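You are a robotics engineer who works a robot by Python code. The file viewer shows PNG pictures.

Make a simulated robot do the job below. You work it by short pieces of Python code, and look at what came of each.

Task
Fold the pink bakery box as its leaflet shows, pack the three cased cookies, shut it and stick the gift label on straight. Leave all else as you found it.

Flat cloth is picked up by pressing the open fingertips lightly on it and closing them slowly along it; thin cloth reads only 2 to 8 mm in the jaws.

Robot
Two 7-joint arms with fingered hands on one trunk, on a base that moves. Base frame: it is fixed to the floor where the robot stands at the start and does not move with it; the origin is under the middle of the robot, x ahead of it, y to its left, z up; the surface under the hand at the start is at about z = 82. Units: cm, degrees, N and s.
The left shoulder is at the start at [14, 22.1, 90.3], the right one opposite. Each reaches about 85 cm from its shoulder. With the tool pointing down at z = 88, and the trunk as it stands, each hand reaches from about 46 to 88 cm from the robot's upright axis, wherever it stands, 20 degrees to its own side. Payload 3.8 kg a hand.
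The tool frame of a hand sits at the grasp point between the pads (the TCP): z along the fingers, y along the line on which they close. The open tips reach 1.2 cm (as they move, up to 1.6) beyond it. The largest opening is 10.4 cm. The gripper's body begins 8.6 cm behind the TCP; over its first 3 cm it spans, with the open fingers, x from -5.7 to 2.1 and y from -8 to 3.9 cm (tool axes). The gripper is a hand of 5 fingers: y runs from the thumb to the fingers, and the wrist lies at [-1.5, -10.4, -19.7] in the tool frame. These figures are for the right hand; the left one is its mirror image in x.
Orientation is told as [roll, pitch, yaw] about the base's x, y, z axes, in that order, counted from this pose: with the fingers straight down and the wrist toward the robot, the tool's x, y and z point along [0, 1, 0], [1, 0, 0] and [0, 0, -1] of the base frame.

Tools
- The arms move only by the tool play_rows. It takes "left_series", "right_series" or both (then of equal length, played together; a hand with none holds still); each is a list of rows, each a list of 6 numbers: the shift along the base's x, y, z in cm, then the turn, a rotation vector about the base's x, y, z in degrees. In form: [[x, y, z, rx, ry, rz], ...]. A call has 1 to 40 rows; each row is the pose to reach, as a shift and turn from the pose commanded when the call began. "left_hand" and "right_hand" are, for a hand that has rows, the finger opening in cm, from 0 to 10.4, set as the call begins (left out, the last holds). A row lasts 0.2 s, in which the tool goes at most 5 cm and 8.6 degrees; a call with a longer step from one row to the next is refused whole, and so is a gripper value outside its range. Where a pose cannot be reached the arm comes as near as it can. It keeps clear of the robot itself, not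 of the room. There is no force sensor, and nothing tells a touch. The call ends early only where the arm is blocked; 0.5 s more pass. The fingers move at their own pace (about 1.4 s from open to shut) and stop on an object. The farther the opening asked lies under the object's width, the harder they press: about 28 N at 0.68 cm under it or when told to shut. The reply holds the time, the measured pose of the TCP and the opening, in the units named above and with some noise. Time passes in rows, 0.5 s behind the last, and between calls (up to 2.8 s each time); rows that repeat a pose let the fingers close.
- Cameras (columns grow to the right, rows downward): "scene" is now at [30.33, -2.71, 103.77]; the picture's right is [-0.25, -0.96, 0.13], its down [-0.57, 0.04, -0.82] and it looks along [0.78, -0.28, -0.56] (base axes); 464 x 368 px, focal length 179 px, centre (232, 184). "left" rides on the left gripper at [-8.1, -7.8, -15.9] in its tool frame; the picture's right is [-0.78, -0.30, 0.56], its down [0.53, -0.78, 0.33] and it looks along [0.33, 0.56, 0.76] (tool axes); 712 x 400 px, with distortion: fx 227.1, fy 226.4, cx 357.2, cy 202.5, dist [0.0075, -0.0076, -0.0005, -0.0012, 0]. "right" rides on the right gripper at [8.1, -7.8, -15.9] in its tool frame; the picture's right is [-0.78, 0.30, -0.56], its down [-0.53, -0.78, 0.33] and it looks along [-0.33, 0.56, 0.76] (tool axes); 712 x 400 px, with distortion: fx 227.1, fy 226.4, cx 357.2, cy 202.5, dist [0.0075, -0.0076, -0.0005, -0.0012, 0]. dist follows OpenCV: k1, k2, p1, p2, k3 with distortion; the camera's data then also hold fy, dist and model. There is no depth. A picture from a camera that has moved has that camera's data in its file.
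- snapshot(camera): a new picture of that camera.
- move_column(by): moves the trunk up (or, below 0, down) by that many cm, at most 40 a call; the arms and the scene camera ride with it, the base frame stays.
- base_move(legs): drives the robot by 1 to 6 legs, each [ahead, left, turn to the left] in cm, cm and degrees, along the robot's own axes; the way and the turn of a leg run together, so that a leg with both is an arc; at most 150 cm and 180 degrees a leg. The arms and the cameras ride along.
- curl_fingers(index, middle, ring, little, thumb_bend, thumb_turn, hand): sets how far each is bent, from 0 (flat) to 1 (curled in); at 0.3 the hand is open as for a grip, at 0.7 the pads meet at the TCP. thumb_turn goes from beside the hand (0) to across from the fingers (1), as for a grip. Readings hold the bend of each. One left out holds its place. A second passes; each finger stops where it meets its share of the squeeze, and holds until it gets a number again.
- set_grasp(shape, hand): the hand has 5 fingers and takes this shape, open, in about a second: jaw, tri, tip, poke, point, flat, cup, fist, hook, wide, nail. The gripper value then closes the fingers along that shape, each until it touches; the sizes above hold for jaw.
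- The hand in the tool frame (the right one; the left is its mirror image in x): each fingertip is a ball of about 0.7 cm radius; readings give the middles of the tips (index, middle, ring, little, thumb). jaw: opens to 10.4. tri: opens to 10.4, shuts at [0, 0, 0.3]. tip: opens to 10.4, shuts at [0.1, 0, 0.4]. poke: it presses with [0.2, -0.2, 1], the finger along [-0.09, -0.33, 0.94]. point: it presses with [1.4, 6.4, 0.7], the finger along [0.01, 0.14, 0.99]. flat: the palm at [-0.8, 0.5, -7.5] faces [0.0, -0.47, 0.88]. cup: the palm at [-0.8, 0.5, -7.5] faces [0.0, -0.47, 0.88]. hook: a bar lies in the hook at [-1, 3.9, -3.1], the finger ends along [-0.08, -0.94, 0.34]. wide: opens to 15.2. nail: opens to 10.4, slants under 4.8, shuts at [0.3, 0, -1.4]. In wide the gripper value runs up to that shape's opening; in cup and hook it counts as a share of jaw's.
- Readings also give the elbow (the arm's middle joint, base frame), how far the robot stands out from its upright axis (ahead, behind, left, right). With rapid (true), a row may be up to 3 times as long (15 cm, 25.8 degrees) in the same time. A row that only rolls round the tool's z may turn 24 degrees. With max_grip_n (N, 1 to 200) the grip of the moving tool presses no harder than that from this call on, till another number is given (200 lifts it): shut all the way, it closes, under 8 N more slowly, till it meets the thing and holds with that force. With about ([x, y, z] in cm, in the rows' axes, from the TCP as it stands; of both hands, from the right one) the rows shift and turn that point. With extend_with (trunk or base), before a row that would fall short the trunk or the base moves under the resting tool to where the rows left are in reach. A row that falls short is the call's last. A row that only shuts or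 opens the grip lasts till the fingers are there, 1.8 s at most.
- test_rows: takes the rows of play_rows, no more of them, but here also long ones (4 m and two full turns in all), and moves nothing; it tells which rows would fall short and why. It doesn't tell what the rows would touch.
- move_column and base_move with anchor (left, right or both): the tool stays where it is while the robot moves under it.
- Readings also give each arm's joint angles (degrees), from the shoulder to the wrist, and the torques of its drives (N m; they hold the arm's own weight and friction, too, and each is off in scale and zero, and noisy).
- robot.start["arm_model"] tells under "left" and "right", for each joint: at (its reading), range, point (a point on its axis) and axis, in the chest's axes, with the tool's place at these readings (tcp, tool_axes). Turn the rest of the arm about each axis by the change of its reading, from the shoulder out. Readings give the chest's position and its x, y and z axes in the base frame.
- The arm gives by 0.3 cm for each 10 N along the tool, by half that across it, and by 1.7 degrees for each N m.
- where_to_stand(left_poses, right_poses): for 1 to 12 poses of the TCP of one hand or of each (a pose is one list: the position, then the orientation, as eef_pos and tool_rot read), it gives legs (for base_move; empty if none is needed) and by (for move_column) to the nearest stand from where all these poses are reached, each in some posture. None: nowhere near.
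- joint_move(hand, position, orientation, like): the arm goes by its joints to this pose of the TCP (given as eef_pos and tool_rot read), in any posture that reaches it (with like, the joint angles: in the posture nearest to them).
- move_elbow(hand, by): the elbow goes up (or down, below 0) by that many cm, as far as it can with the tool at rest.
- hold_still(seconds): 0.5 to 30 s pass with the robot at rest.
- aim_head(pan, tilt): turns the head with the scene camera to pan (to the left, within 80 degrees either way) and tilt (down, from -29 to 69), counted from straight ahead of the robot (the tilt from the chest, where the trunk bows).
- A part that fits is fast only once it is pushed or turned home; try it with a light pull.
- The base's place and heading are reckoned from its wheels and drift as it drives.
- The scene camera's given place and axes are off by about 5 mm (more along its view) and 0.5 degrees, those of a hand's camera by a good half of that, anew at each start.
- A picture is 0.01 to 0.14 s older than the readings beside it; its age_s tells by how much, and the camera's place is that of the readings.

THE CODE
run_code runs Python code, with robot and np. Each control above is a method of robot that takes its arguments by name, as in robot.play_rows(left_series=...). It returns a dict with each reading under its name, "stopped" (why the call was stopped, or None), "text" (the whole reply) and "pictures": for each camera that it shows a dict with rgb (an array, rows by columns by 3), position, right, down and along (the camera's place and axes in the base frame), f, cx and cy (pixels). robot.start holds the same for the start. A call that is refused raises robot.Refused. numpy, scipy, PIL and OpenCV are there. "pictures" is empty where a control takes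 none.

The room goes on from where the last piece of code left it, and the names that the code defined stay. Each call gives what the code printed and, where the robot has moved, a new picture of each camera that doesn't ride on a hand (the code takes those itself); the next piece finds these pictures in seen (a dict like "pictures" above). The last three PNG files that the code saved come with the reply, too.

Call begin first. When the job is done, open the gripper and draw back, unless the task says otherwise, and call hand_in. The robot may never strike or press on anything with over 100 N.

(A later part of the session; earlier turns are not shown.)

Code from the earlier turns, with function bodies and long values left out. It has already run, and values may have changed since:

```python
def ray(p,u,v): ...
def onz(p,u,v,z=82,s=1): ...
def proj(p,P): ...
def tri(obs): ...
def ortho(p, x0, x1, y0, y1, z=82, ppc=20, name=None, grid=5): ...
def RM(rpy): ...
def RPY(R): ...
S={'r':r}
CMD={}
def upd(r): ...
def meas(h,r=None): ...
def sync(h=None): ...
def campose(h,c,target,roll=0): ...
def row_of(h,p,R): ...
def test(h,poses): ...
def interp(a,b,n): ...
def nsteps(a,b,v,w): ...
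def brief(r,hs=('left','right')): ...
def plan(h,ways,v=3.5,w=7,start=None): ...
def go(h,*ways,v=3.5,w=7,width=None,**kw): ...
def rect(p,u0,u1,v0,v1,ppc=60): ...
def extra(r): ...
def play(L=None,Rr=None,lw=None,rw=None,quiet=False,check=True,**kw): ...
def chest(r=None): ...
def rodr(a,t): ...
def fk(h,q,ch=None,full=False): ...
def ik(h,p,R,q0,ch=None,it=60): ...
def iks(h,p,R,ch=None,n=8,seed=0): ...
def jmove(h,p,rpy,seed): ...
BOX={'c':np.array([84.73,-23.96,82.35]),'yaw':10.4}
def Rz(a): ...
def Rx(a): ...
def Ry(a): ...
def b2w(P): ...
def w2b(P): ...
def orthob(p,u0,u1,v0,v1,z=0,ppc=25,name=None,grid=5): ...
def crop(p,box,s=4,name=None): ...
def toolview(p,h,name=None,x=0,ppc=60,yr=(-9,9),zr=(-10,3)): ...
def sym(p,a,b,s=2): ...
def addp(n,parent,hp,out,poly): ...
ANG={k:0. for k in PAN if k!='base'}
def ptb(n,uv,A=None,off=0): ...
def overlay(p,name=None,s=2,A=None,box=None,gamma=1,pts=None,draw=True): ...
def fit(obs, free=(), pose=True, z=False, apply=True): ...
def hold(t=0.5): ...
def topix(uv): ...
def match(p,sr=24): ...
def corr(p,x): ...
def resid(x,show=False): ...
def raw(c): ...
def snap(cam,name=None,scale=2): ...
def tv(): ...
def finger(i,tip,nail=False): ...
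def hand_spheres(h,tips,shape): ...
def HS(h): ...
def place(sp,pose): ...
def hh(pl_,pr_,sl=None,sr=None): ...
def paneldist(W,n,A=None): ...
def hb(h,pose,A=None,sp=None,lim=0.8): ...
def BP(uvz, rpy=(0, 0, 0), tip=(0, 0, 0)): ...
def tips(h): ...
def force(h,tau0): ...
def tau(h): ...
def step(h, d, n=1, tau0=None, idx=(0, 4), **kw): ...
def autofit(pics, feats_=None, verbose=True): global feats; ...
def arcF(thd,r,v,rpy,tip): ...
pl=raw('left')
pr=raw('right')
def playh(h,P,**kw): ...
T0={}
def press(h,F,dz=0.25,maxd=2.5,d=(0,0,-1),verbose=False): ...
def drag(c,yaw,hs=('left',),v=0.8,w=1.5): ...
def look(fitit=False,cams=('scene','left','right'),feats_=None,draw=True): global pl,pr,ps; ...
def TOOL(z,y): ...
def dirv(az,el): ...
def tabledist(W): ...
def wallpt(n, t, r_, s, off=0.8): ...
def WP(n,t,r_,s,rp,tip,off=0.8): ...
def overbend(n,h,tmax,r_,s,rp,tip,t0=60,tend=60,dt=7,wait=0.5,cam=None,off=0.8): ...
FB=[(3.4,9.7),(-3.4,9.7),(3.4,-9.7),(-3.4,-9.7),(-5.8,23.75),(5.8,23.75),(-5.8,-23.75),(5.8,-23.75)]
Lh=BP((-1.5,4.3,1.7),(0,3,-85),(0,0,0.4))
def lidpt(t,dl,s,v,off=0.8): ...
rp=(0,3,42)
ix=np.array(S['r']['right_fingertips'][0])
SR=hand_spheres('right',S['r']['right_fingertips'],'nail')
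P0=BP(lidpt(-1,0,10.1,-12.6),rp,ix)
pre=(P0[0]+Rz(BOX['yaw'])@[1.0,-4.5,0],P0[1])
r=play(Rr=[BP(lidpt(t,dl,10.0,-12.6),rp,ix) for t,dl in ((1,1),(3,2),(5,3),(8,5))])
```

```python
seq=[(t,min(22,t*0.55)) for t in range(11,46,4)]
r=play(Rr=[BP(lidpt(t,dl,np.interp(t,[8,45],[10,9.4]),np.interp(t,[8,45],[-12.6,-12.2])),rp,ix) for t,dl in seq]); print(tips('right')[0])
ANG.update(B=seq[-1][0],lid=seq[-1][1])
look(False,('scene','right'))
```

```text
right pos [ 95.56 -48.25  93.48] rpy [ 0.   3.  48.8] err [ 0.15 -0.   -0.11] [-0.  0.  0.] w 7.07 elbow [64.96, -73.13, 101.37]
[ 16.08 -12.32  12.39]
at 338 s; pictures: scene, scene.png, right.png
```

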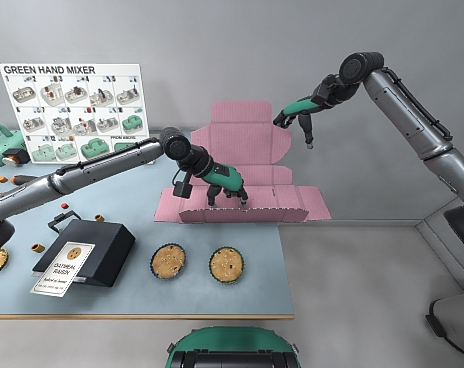

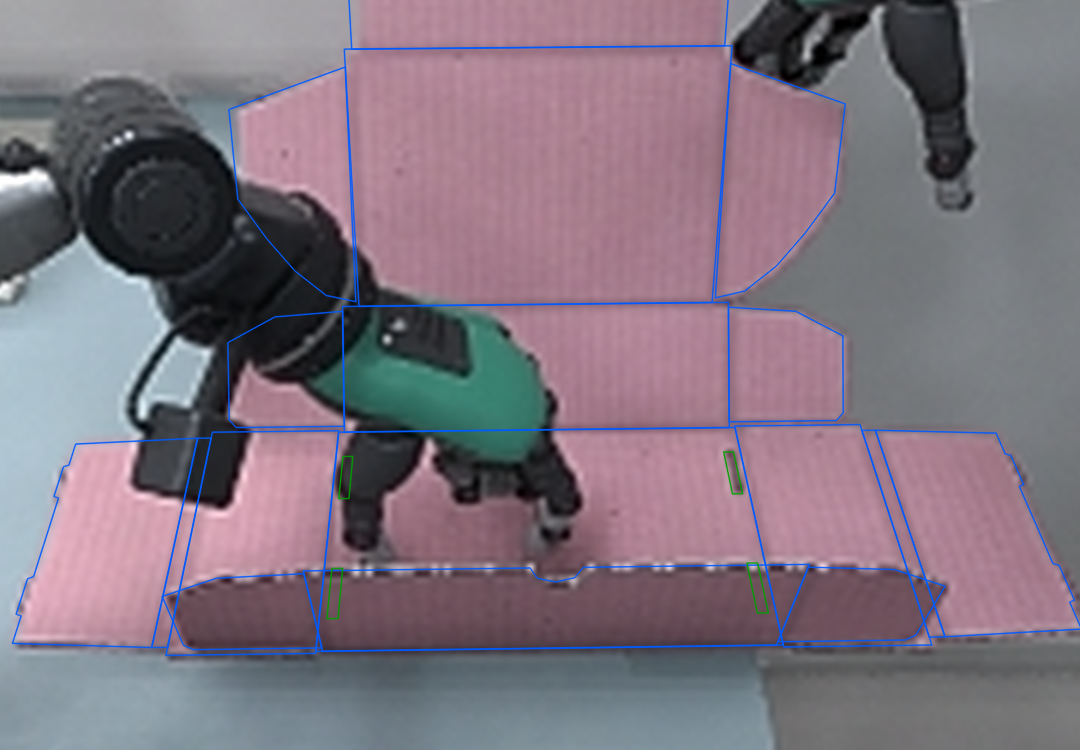

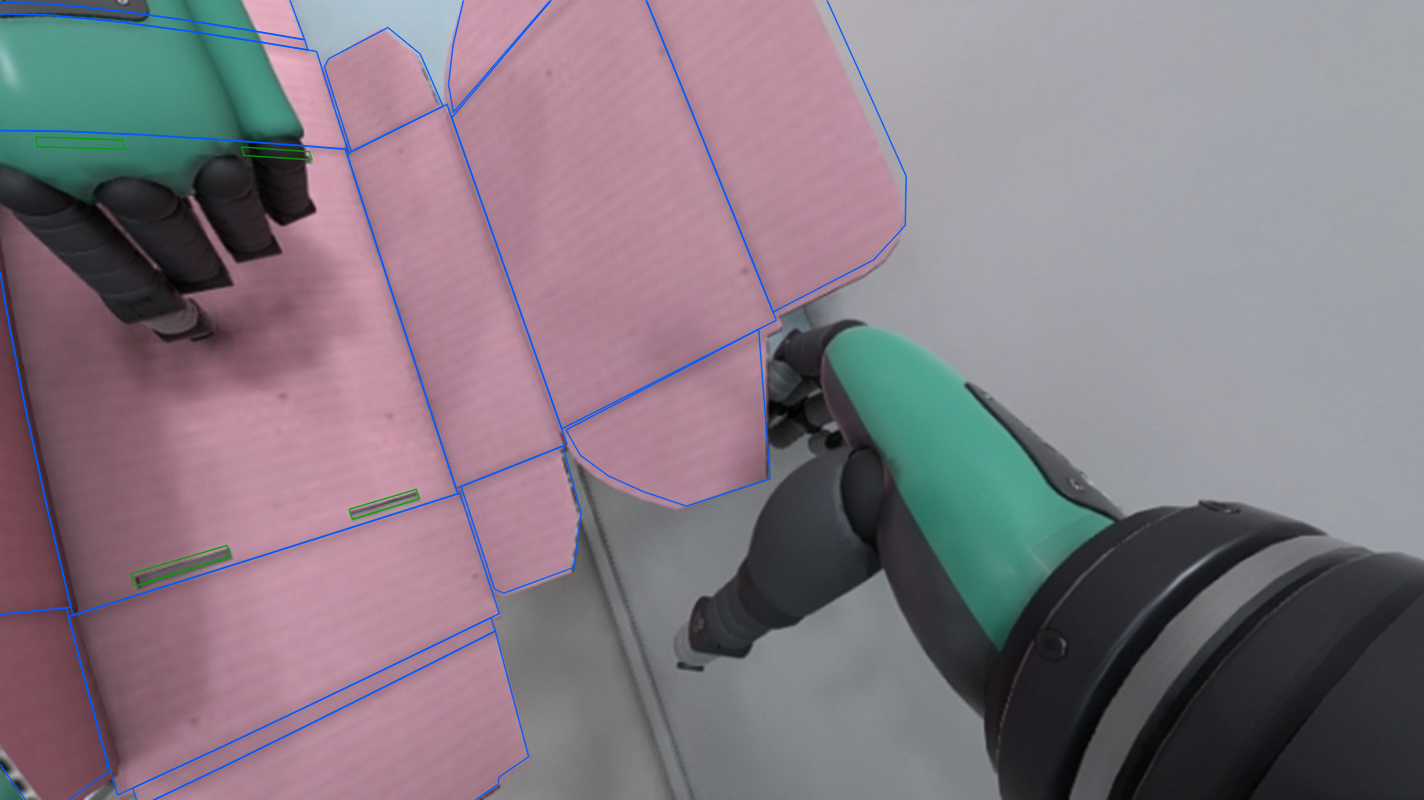

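```python
def LP(t,dl,s=9.2,v=-12.0): return BP(lidpt(t,dl,s,v),rp,ix)
print(hb('left',CMD['left'],dict(ANG,B=78,lid=22),lim=2))
r=play(Rr=[LP(t,22,np.interp(t,[45,70],[9.4,9.0])) for t in (47,52,57,62,67,72,76,78)]); ANG.update(B=78,lid=22)
pr1=raw('right'); overlay(pr1,'r1')
r=play(Rr=[LP(t,dl,9.0) for t,dl in ((72,19),(66,16),(60,13),(54,10),(48,7),(42,4),(36,2),(32,0))]); hold(1); ANG.update(B=36,lid=0)
look(False,('scene','right'))
```

```text
{'base': (-0.6, 'index', 'in'), 'sL': (1.5, 'thumb', 'in')}
right pos [ 86.66 -48.96  96.21] rpy [-0.1  3.  48.8] err [ 0.09  0.12 -0.15] [-0.07 -0.08  0.01] w 7.08 elbow [61.13, -78.39, 101.21]
right pos [ 99.5  -47.35  88.35] rpy [ 0.3  3.1 48.8] err [ 0.07  0.2  -0.09] [ 0.12  0.29 -0.02] w 7.07 elbow [66.02, -69.8, 100.78]
at 343 s; pictures: scene, r1.png, scene.png, right.png
```

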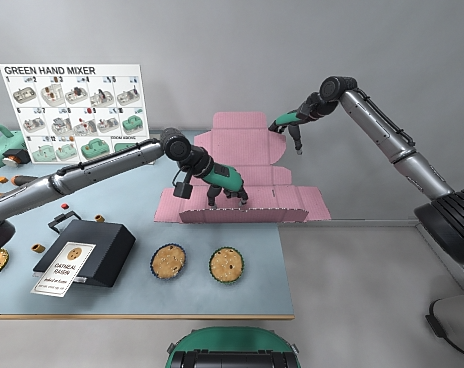

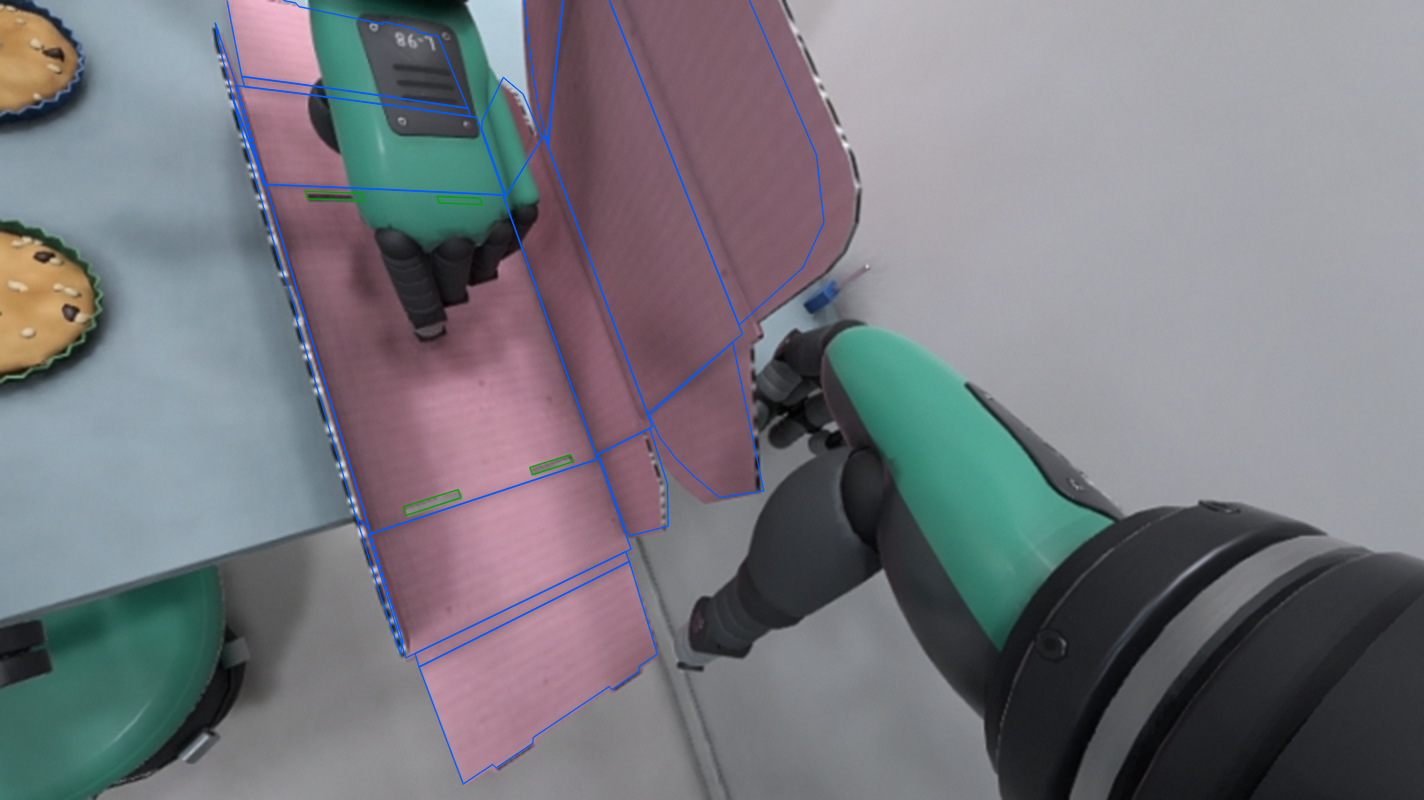

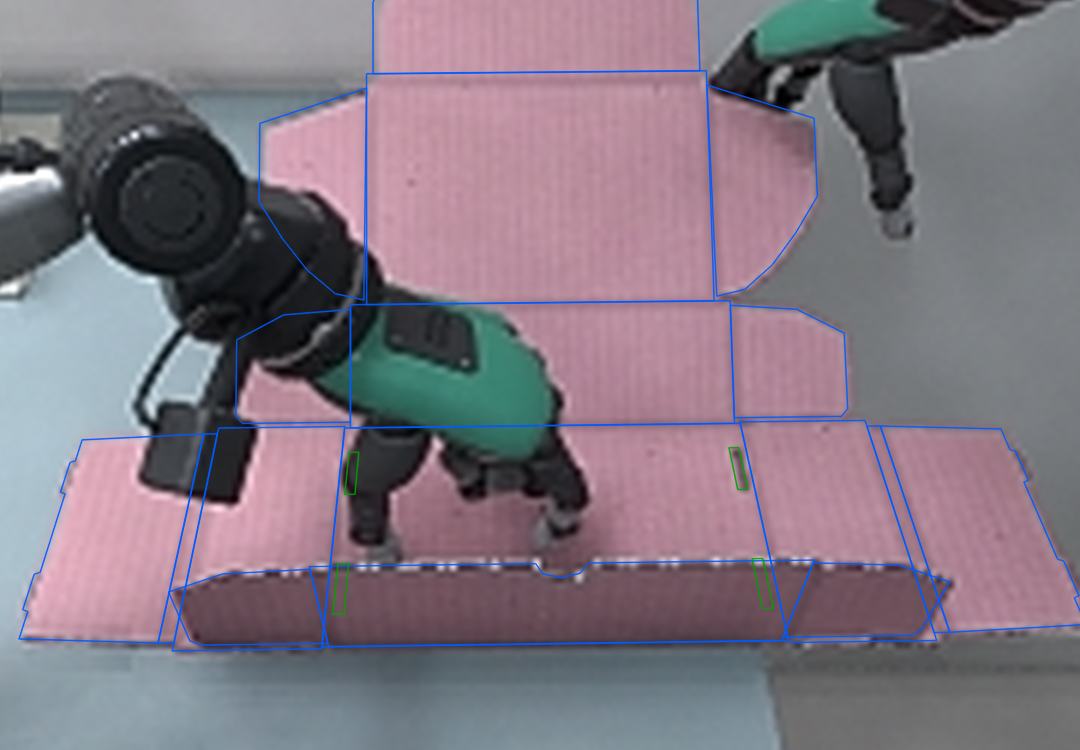

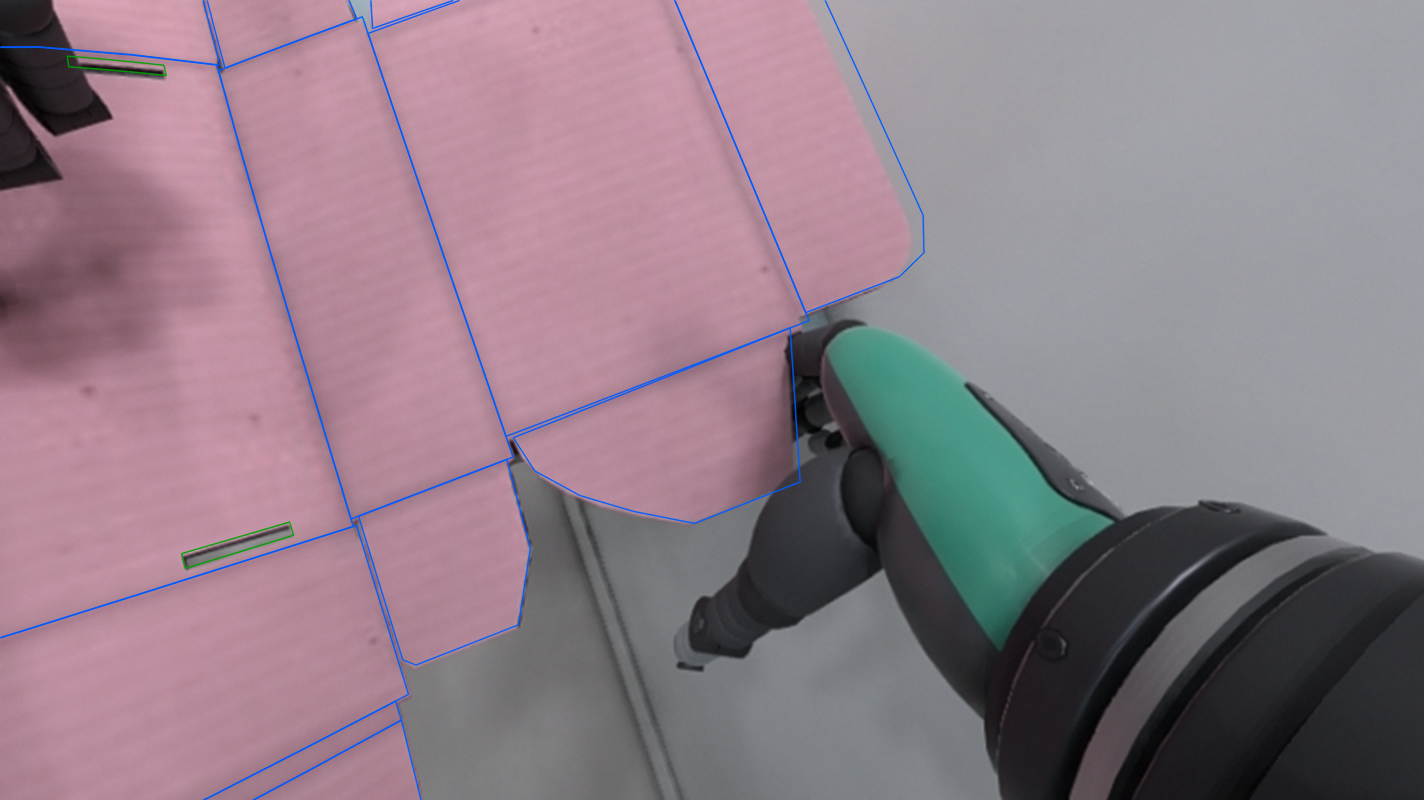

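```python
r=go('left',(CMD['left'][0]+[0,0,10],None),v=2,quiet=True)
r=play(L=[CMD['left']]*3,lw=8,quiet=True); hold(); ft=np.array(S['r']['left_fingertips']); print(ft[[0,4]])
Lh=BP((0,19.5,1.7),(-15,2,-10),(0,0,0.4))
for t in (60,90,110,135):
    A=dict(ANG,B=t,lid=20); P=LP(t,20,8.5); q,e,m=ik('right',*P,S['r']['right_joint angles'])
    print(t,hb('left',Lh,A,lim=1.5),hb('right',P,A,SR),hh(Lh,P,None,SR),q.round(),round(m))
r=go('left',(Lh[0]+[0,0,9],Lh[1]),Lh); press('left',18); print(S['r']['left_joint angles'])
```

```text
[[ 0.06  4.68  0.39]
 [ 0.01 -4.78  0.28]]
60 {'tL': (1.2, 'index', 'in'), 'iL': (0.8, 'index', 'in')} {'wR': (0.2, 'index', 'out')} (np.float64(27.4), 'cam', 'cam') [ 81.  48. -58.  95.  79. -74.  -1.] 41
90 {'tL': (1.2, 'index', 'in'), 'iL': (0.8, 'index', 'in')} {'wR': (0.2, 'index', 'out')} (np.float64(26.6), 'cam', 'cam') [ 79.  60. -57. 114.  81. -74.   8.] 30
110 {'tL': (1.2, 'index', 'in'), 'iL': (0.8, 'index', 'in')} {'wR': (0.2, 'index', 'out')} (np.float64(25.6), 'cam', 'index') [ 72.  67. -53. 126.  80. -72.  12.] 18
135 {'tL': (1.2, 'index', 'in'), 'iL': (0.8, 'index', 'in')} {'wR': (-0.5, 'middle', 'out')} (np.float64(25.2), 'cam', 'index') [ 56.  74. -45. 137.  74. -66.  16.] 7
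left pos [ 77.5  -16.43  84.1 ] rpy [-15.1   1.9  -2.8] err [ 0.12 -0.07 -0.19] [-0.11 -0.09  0.4 ] w 8.23 elbow [43.23, 12.36, 106.23]
left pressed 1.7 F [ 6.24 -1.74 19.15] tips [ 3.64 18.55  0.74  0.33 21.77  6.19 -2.68 19.59  1.03]
[67.9, 73.3, -71.6, 125.9, 55.5, -49.6, 56.2]
at 353 s; pictures: scene
```

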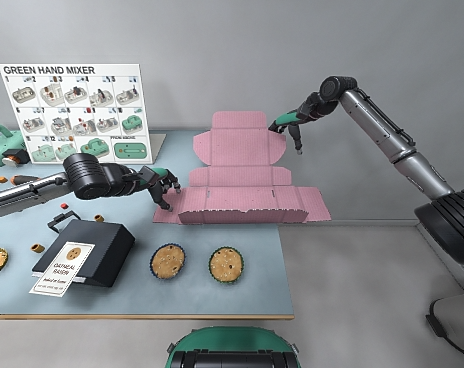

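```python
r=play(Rr=[LP(t,dl,8.8,-11.8) for t,dl in ((38,1),(44,4),(50,7),(56,10),(62,13),(68,15),(74,17),(80,18),(86,18),(92,18),(98,18))]); ANG.update(B=98,lid=18)
look(False); print(tips('left')[[0,4]],tips('right')[[0,1]])
```

```text
right pos [ 82.1  -49.44  95.47] rpy [ 0.2  2.9 48.8] err [ 0.15 -0.01 -0.26] [ 0.21  0.08 -0.01] w 7.06 elbow [58.6, -80.31, 101.34]
[[ 5.31 18.45  0.86]
 [-4.55 20.21  0.9 ]] [[  2.53 -11.97  14.43]
 [  4.87 -11.74  12.67]]
at 357 s; pictures: scene, scene.png, left.png, right.png
```

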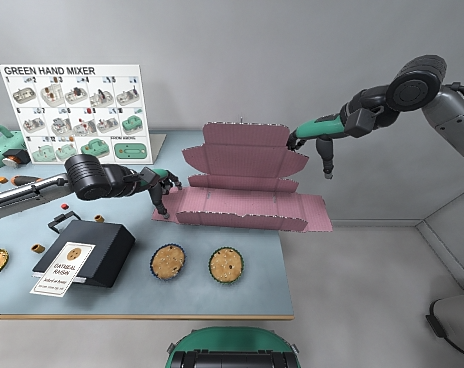

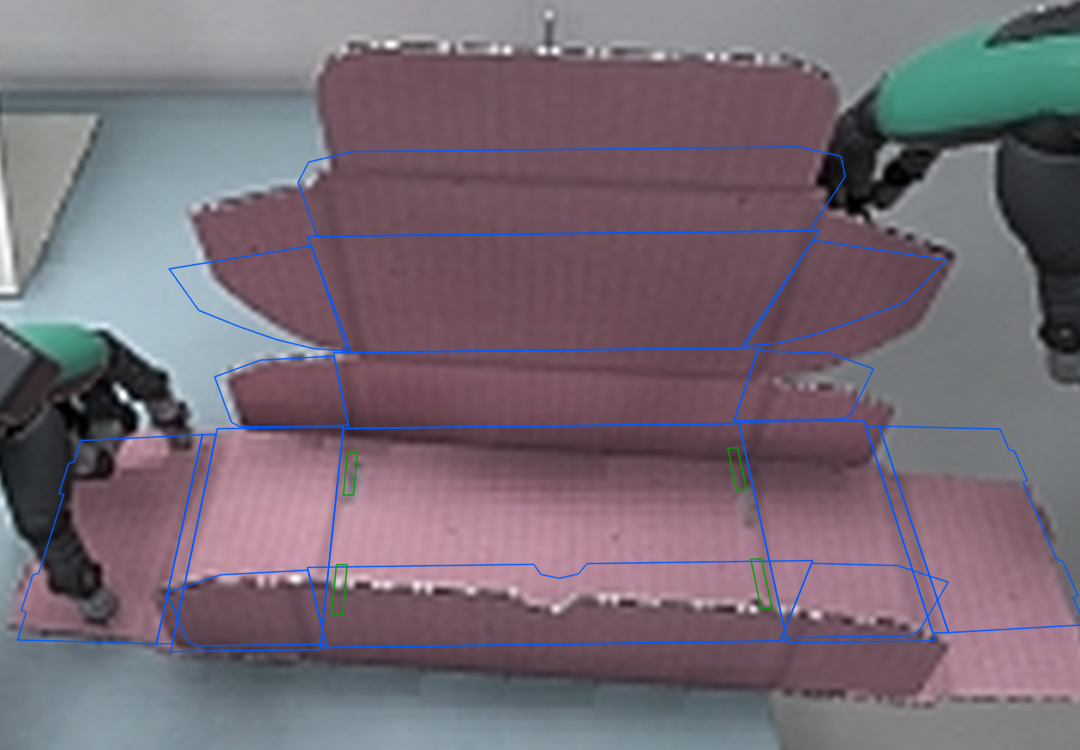

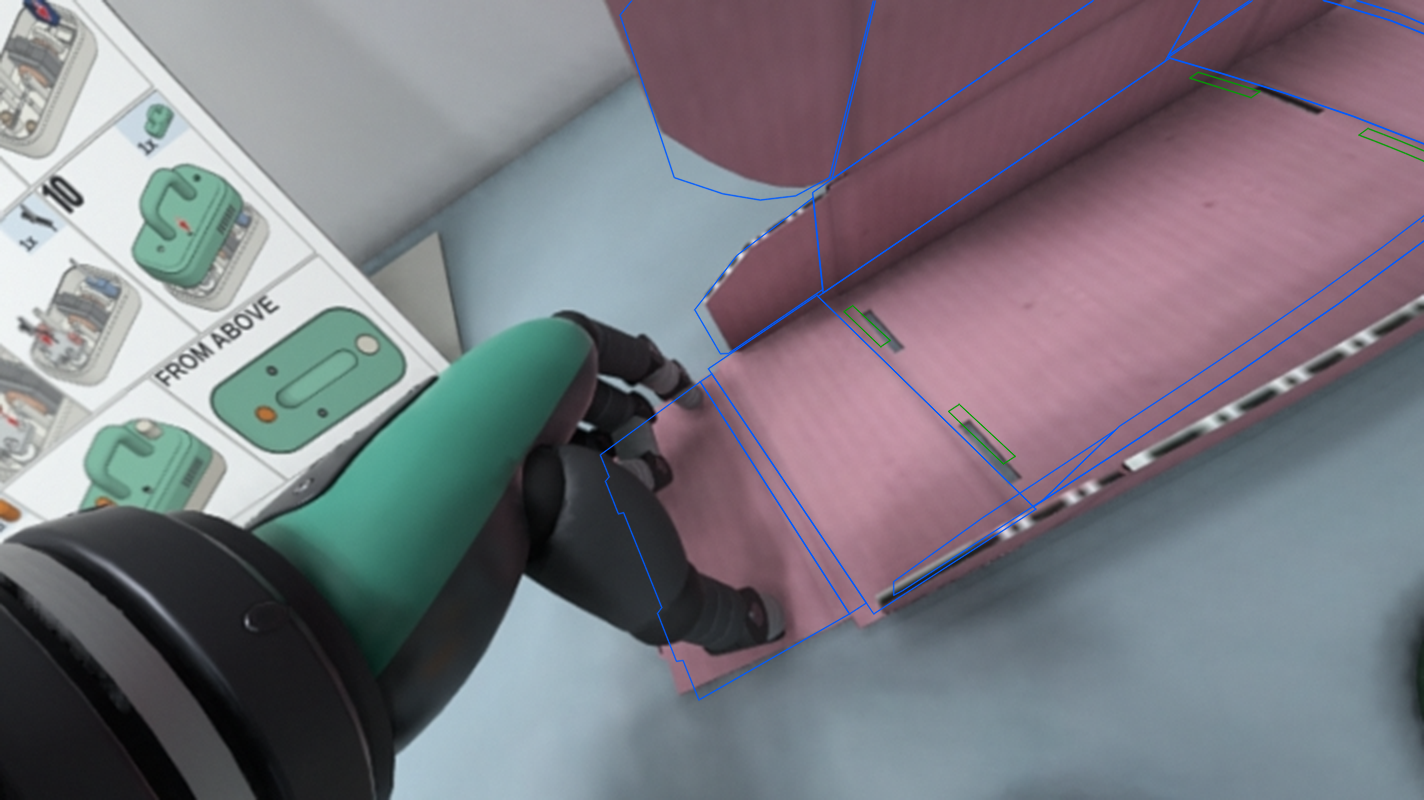

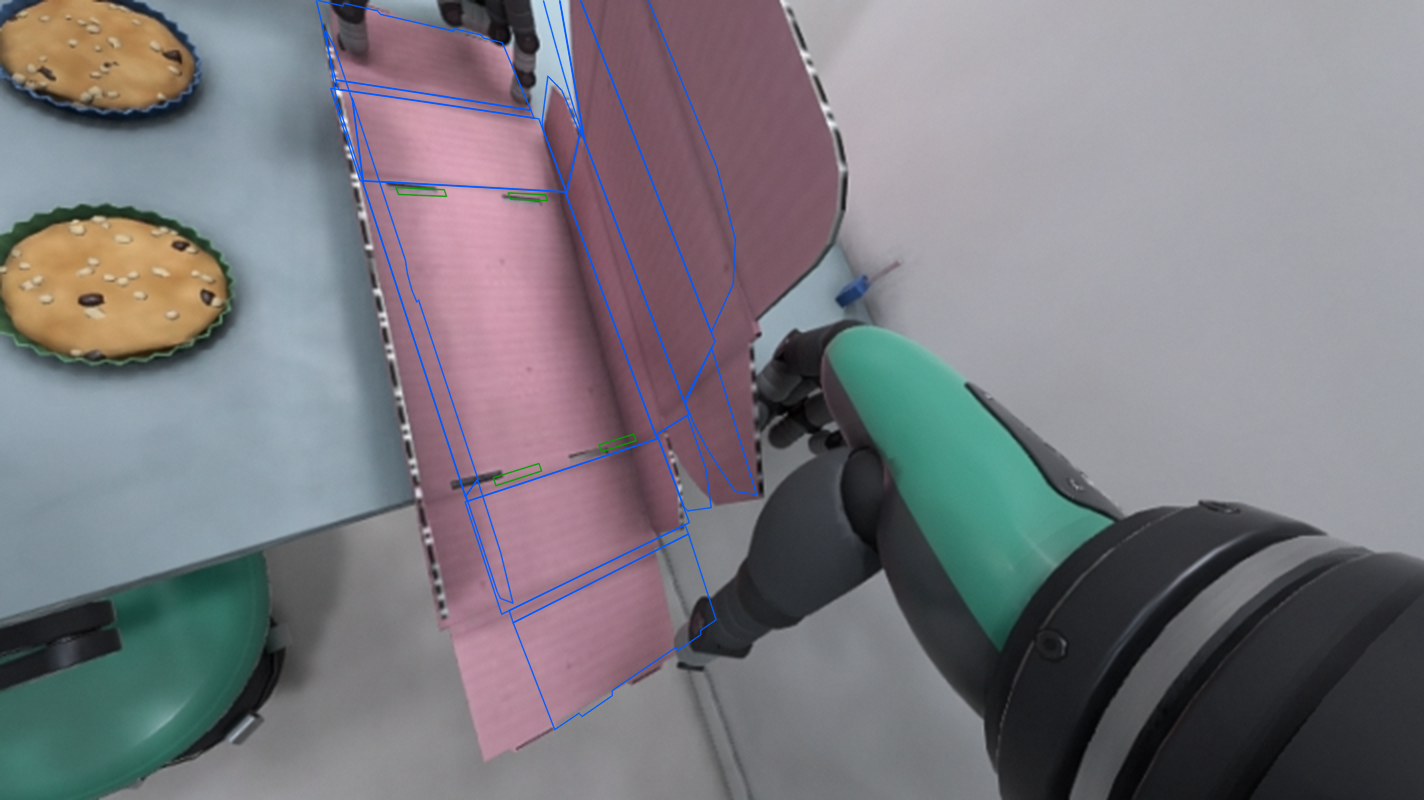

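```python
print(force('left',T0['left'])@Rz(BOX['yaw']))
fit([(pr,2,'base',(-3.4,-9.7),(476,479)),(pr,2,'base',(3.4,-9.7),(589,453)),(pr,2,'iR',(-5.8,-23.75),(485,761)),(pl,2,'base',(-3.4,9.7),(992,450)),(pl,2,'base',(3.4,9.7),(882,330)),(pl,2,'base',(3.4,-9.7),(1288,100)),(pl,2,'iL',(-5.8,23.75),(681,693))])
r=play(Rr=[LP(t,dl,8.8,-11.8) for t,dl in ((84,16),(78,14),(72,12),(66,9),(60,6),(54,4),(48,2),(44,0))]); hold(); ANG.update(B=46,lid=0)
r=go('left',(CMD['left'][0]+[0,0,4],None),v=2,quiet=True)
r=upd(robot.set_grasp(shape='jaw',hand='left')); r=play(L=[CMD['left']]*3,lw=9,quiet=True); hold()
look(True,('scene','right'),FB)
```

```text
[ 6.37 -1.86 14.38]
shift [-1.5  -0.13 -0.   -4.66] {} res [0.11 0.14 0.05 0.14 0.08 0.2  0.08]
{'c': array([ 78.17, -35.95,  82.2 ]), 'yaw': np.float64(2.1350694998009914)}
right pos [ 94.94 -48.94  90.58] rpy [ 0.3  3.  44.3] err [ 0.03  0.18 -0.39] [0.21 0.21 0.15] w 7.0 elbow [63.37, -74.06, 100.01]
shift [-0.29  0.15  0.    1.39] {} res [0.06 0.04 0.11 0.04 0.04 0.08 0.11 0.05 0.  ]
{'c': array([ 77.88, -35.8 ,  82.2 ]), 'yaw': np.float64(3.5256391272395664)}
at 363 s; pictures: scene, scene.png, right.png
```

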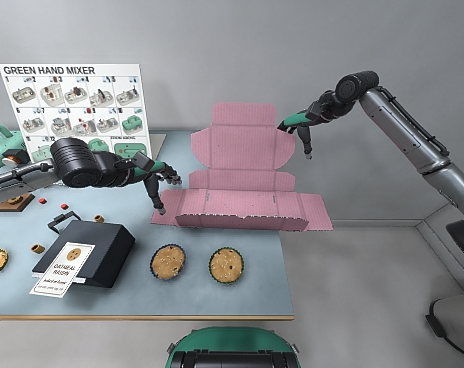

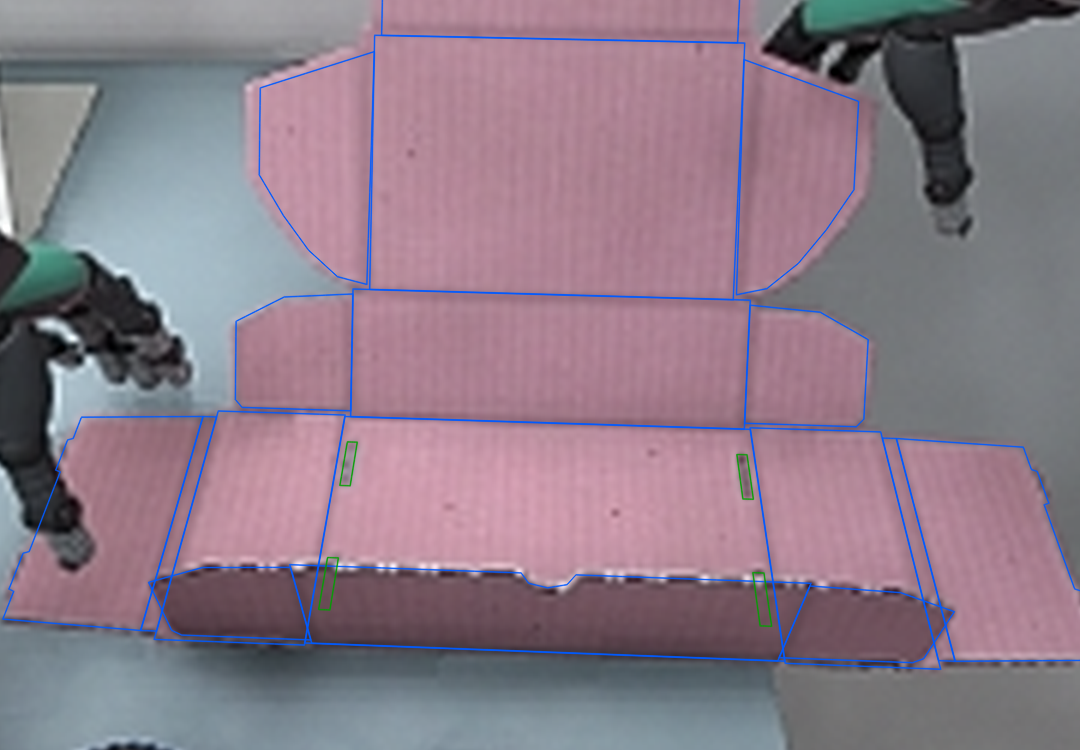

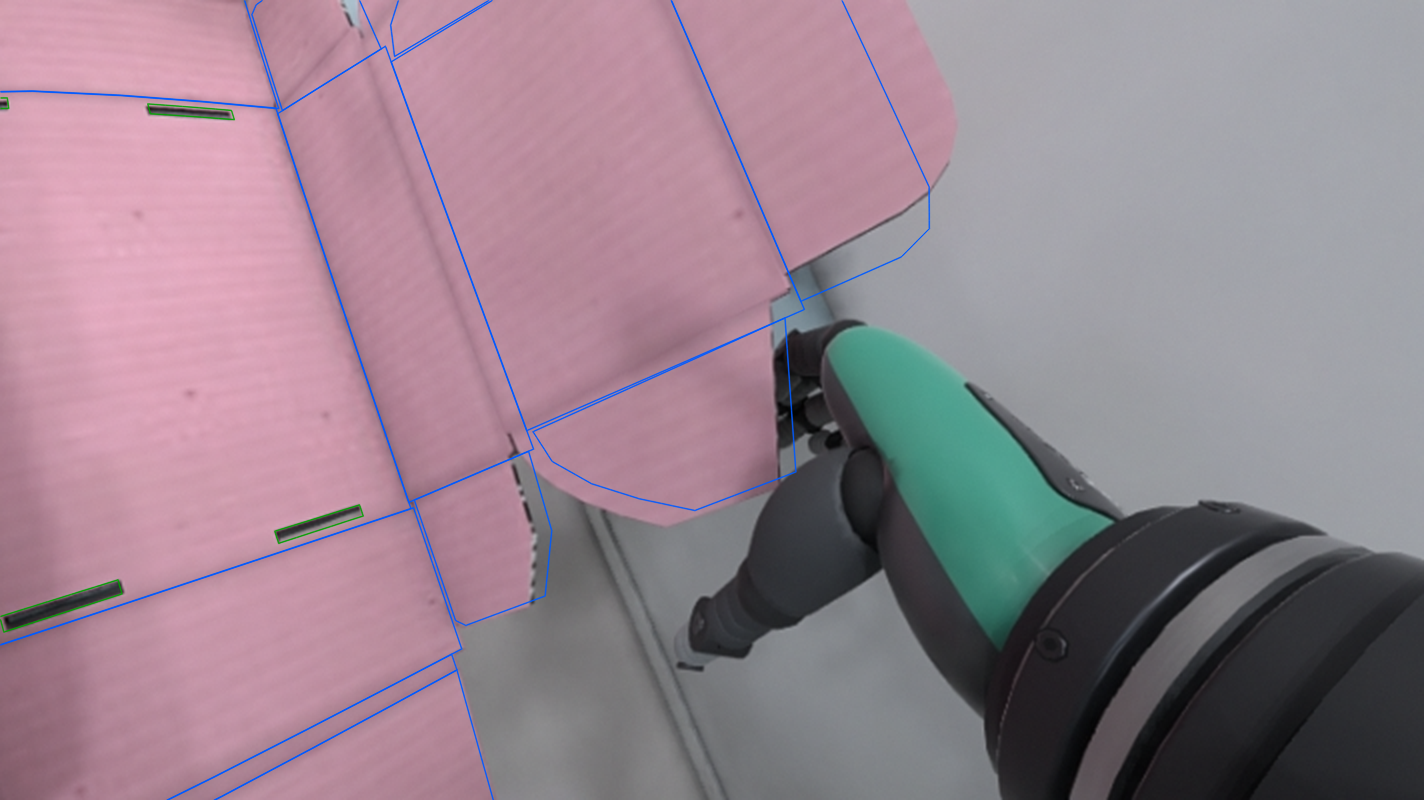

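```python
ANG.update(B=55,lid=1)
Lh=BP((0,19.3,1.7),(-5,2,0),(0,0,0.4))
print([hb('left',Lh,dict(ANG,B=t,lid=20),lim=1.5) for t in (90,110,125,135)])
r=go('left',Lh); press('left',28,maxd=3.2)
def LPs(seq,s=9.5,v=-11.3): return [LP(t,dl,s,v) for t,dl in seq]
r=play(Rr=LPs(((50,0),(56,2),(62,4),(68,7),(74,10),(80,12),(86,14),(92,16),(98,18),(104,18),(110,18)))); ANG.update(B=110,lid=18)
look(False); print(tips('left')[[0,4]],tips('right')[[0,1]])
```

```text
[{'tL': (1.3, 'index', 'in'), 'iL': (0.8, 'middle', 'in')}, {'tL': (1.3, 'index', 'in'), 'iL': (0.8, 'middle', 'in')}, {'tL': (1.3, 'index', 'in'), 'iL': (0.8, 'middle', 'in')}, {'tL': (1.3, 'index', 'in'), 'iL': (0.8, 'middle', 'in')}]
left pos [ 76.62 -16.51  83.96] rpy [-5.1  2.   4.1] err [-0.09 -0.   -0.34] [-0.1  -0.01  0.58] w 9.02 elbow [45.52, 11.5, 105.15]
left pressed 2.45 F [-1.71  2.96 33.79] tips [ 5.24 18.64  1.    5.12 20.31  0.86 -5.22 19.12  0.71]
right pos [ 76.05 -49.38  95.01] rpy [-0.1  2.4 45.4] err [ 0.1  -0.15 -0.13] [ 0.36 -0.49 -0.12] w 7.01 elbow [55.97, -83.02, 101.51]
[[ 5.25 18.52  1.01]
 [-5.21 19.    0.74]] [[ -0.9  -11.63  14.17]
 [  1.41 -11.38  12.26]]
at 373 s; pictures: scene, scene.png, left.png, right.png
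```

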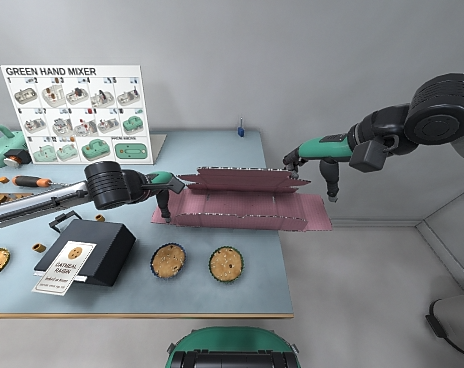

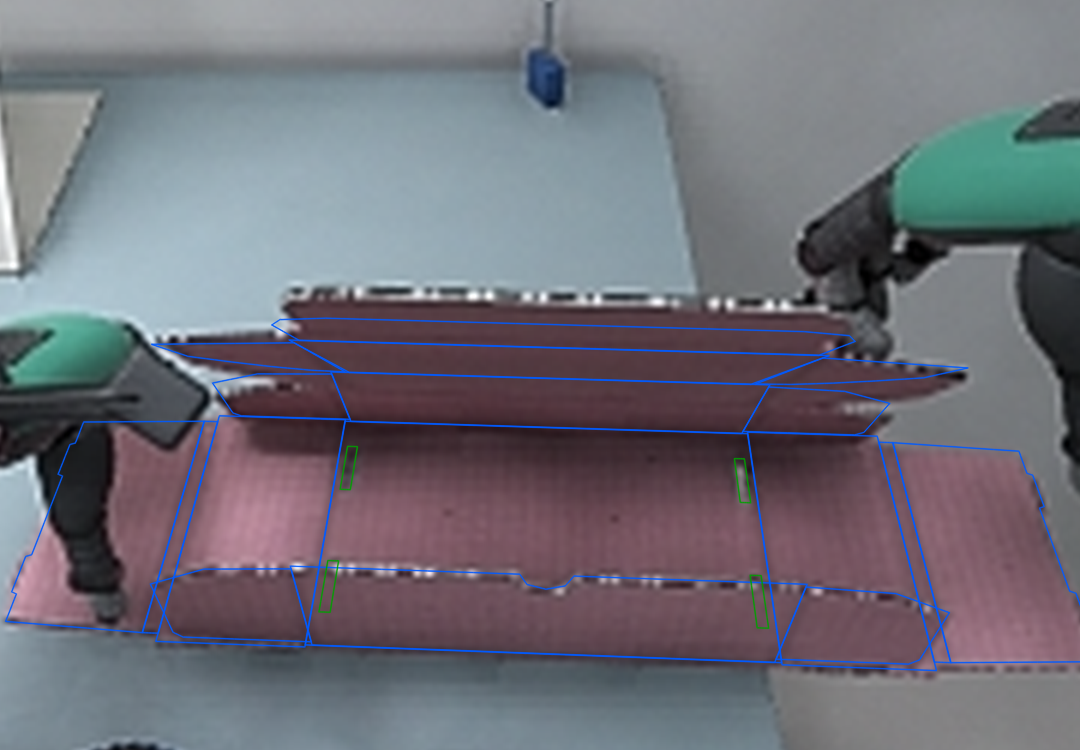

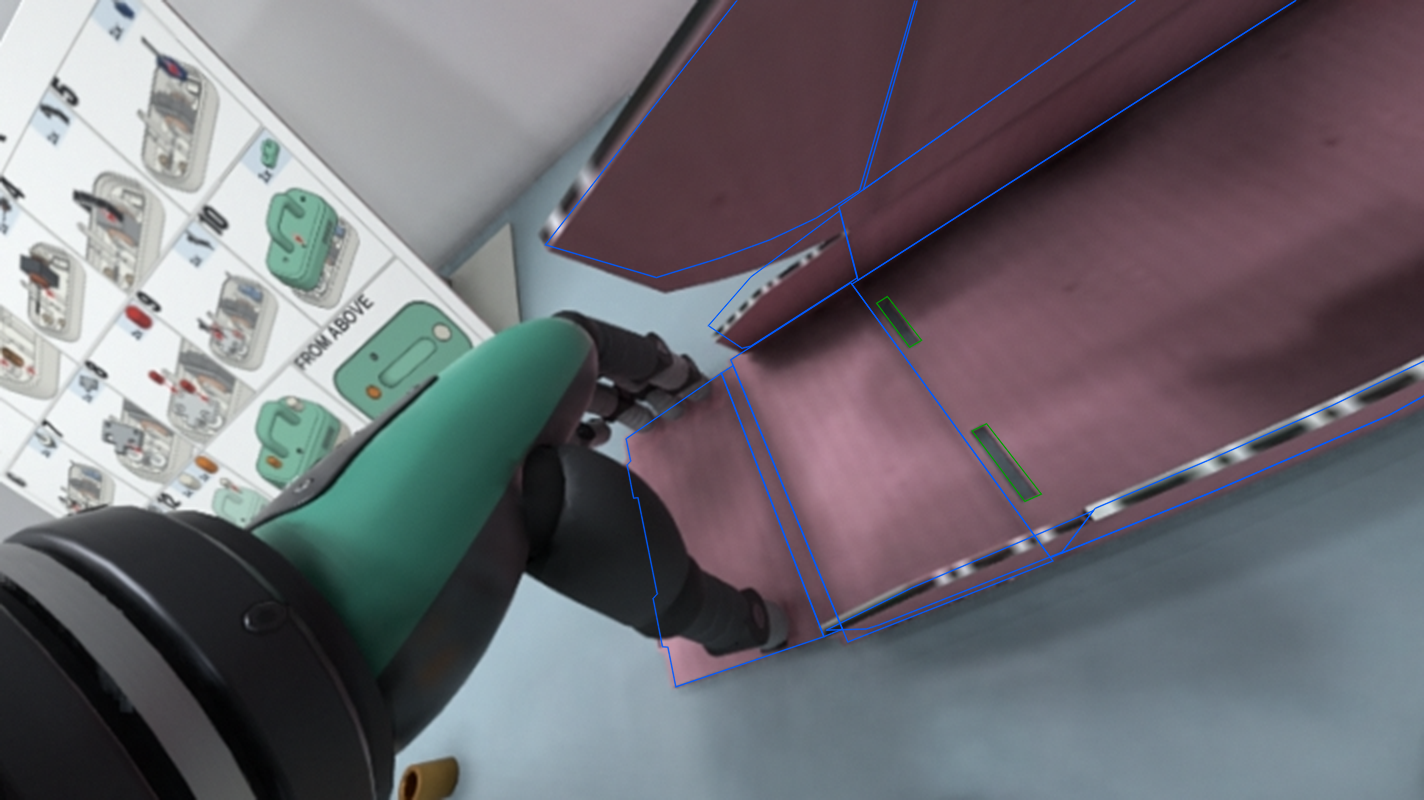

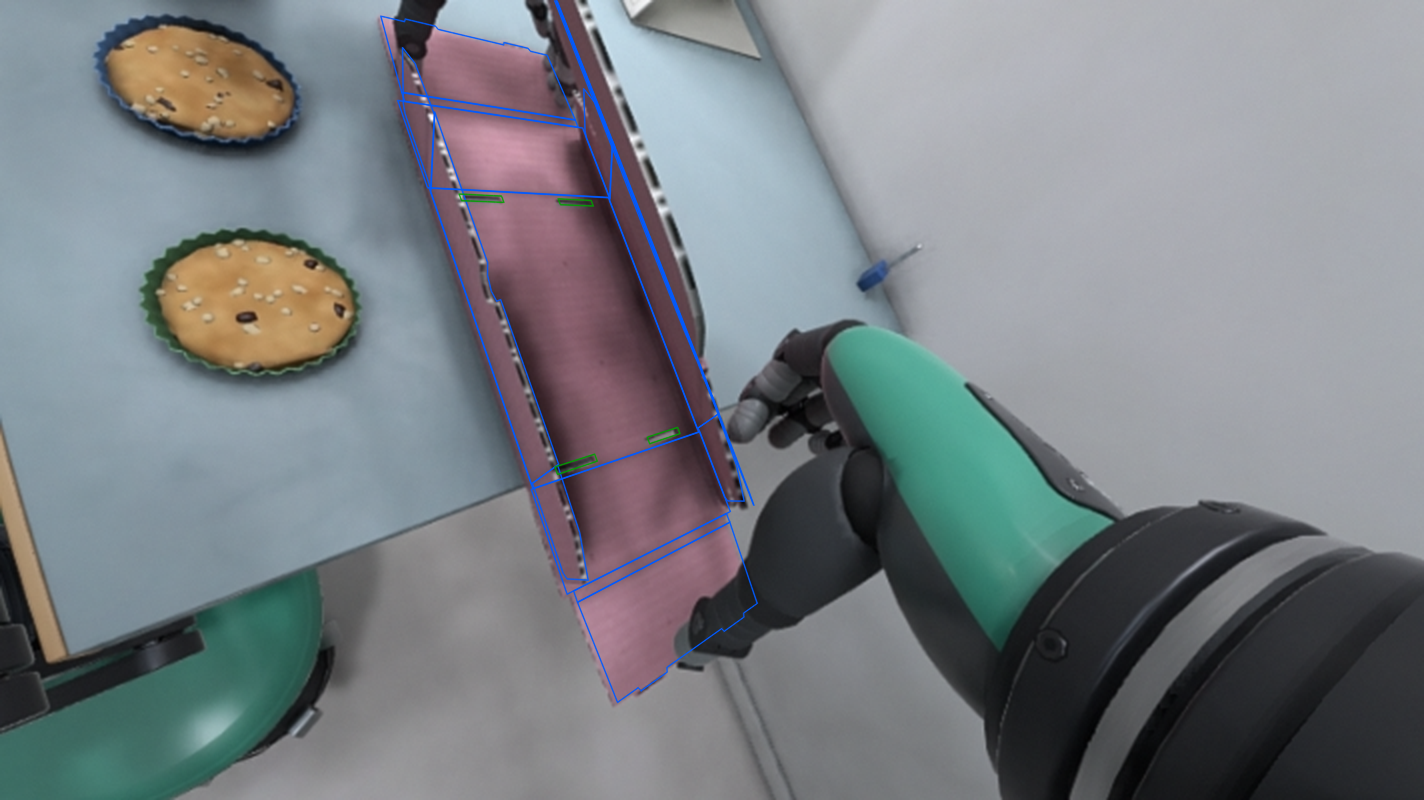

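```python
fit([(pl,2,'eBL',(11.1,15.95),(716,336)),(pl,2,'B',(12.9,10),(846,230)),(pl,2,'wL',(18.5,14.85),(665,291)),(pl,2,'wL',(22.8,14.85),(545,243))],free=('B','lid'),pose=False)
P=LPs(((114,18),(118,18),(122,18)),s=9.3)
print(test('right',P), hb('left',CMD['left'],dict(ANG,B=133,lid=10),lim=1.5))
r=play(Rr=P); ANG.update(B=ANG['B']+12)
look(False,('left','right'))
```

```text
shift [0. 0. 0. 0.] {'B': np.float64(117.0), 'lid': np.float64(7.0)} res [0.08 0.2  0.07 0.08]
{'c': array([ 77.88, -35.8 ,  82.2 ]), 'yaw': np.float64(3.5256391272395664)}
every row is in reach
right fingertips at the last pose, as now bent (base frame): [[75.0, -47.4, 94.2], [77.3, -47.1, 92.3], [78.4, -48.1, 92.7], [79.5, -49.1, 94.0], [70.5, -54.5, 93.3]] {'sL': (1.2, 'index', 'out'), 'tL': (0.5, 'index', 'out'), 'iL': (-0.7, 'thumb', 'in')}
right pos [ 73.3  -49.23  92.94] rpy [-0.1  2.5 45.3] err [-0.03  0.16 -0.23] [ 0.29 -0.42 -0.22] w 7.04 elbow [53.81, -84.81, 102.38]
at 374 s; pictures: scene, left.png, right.png
```

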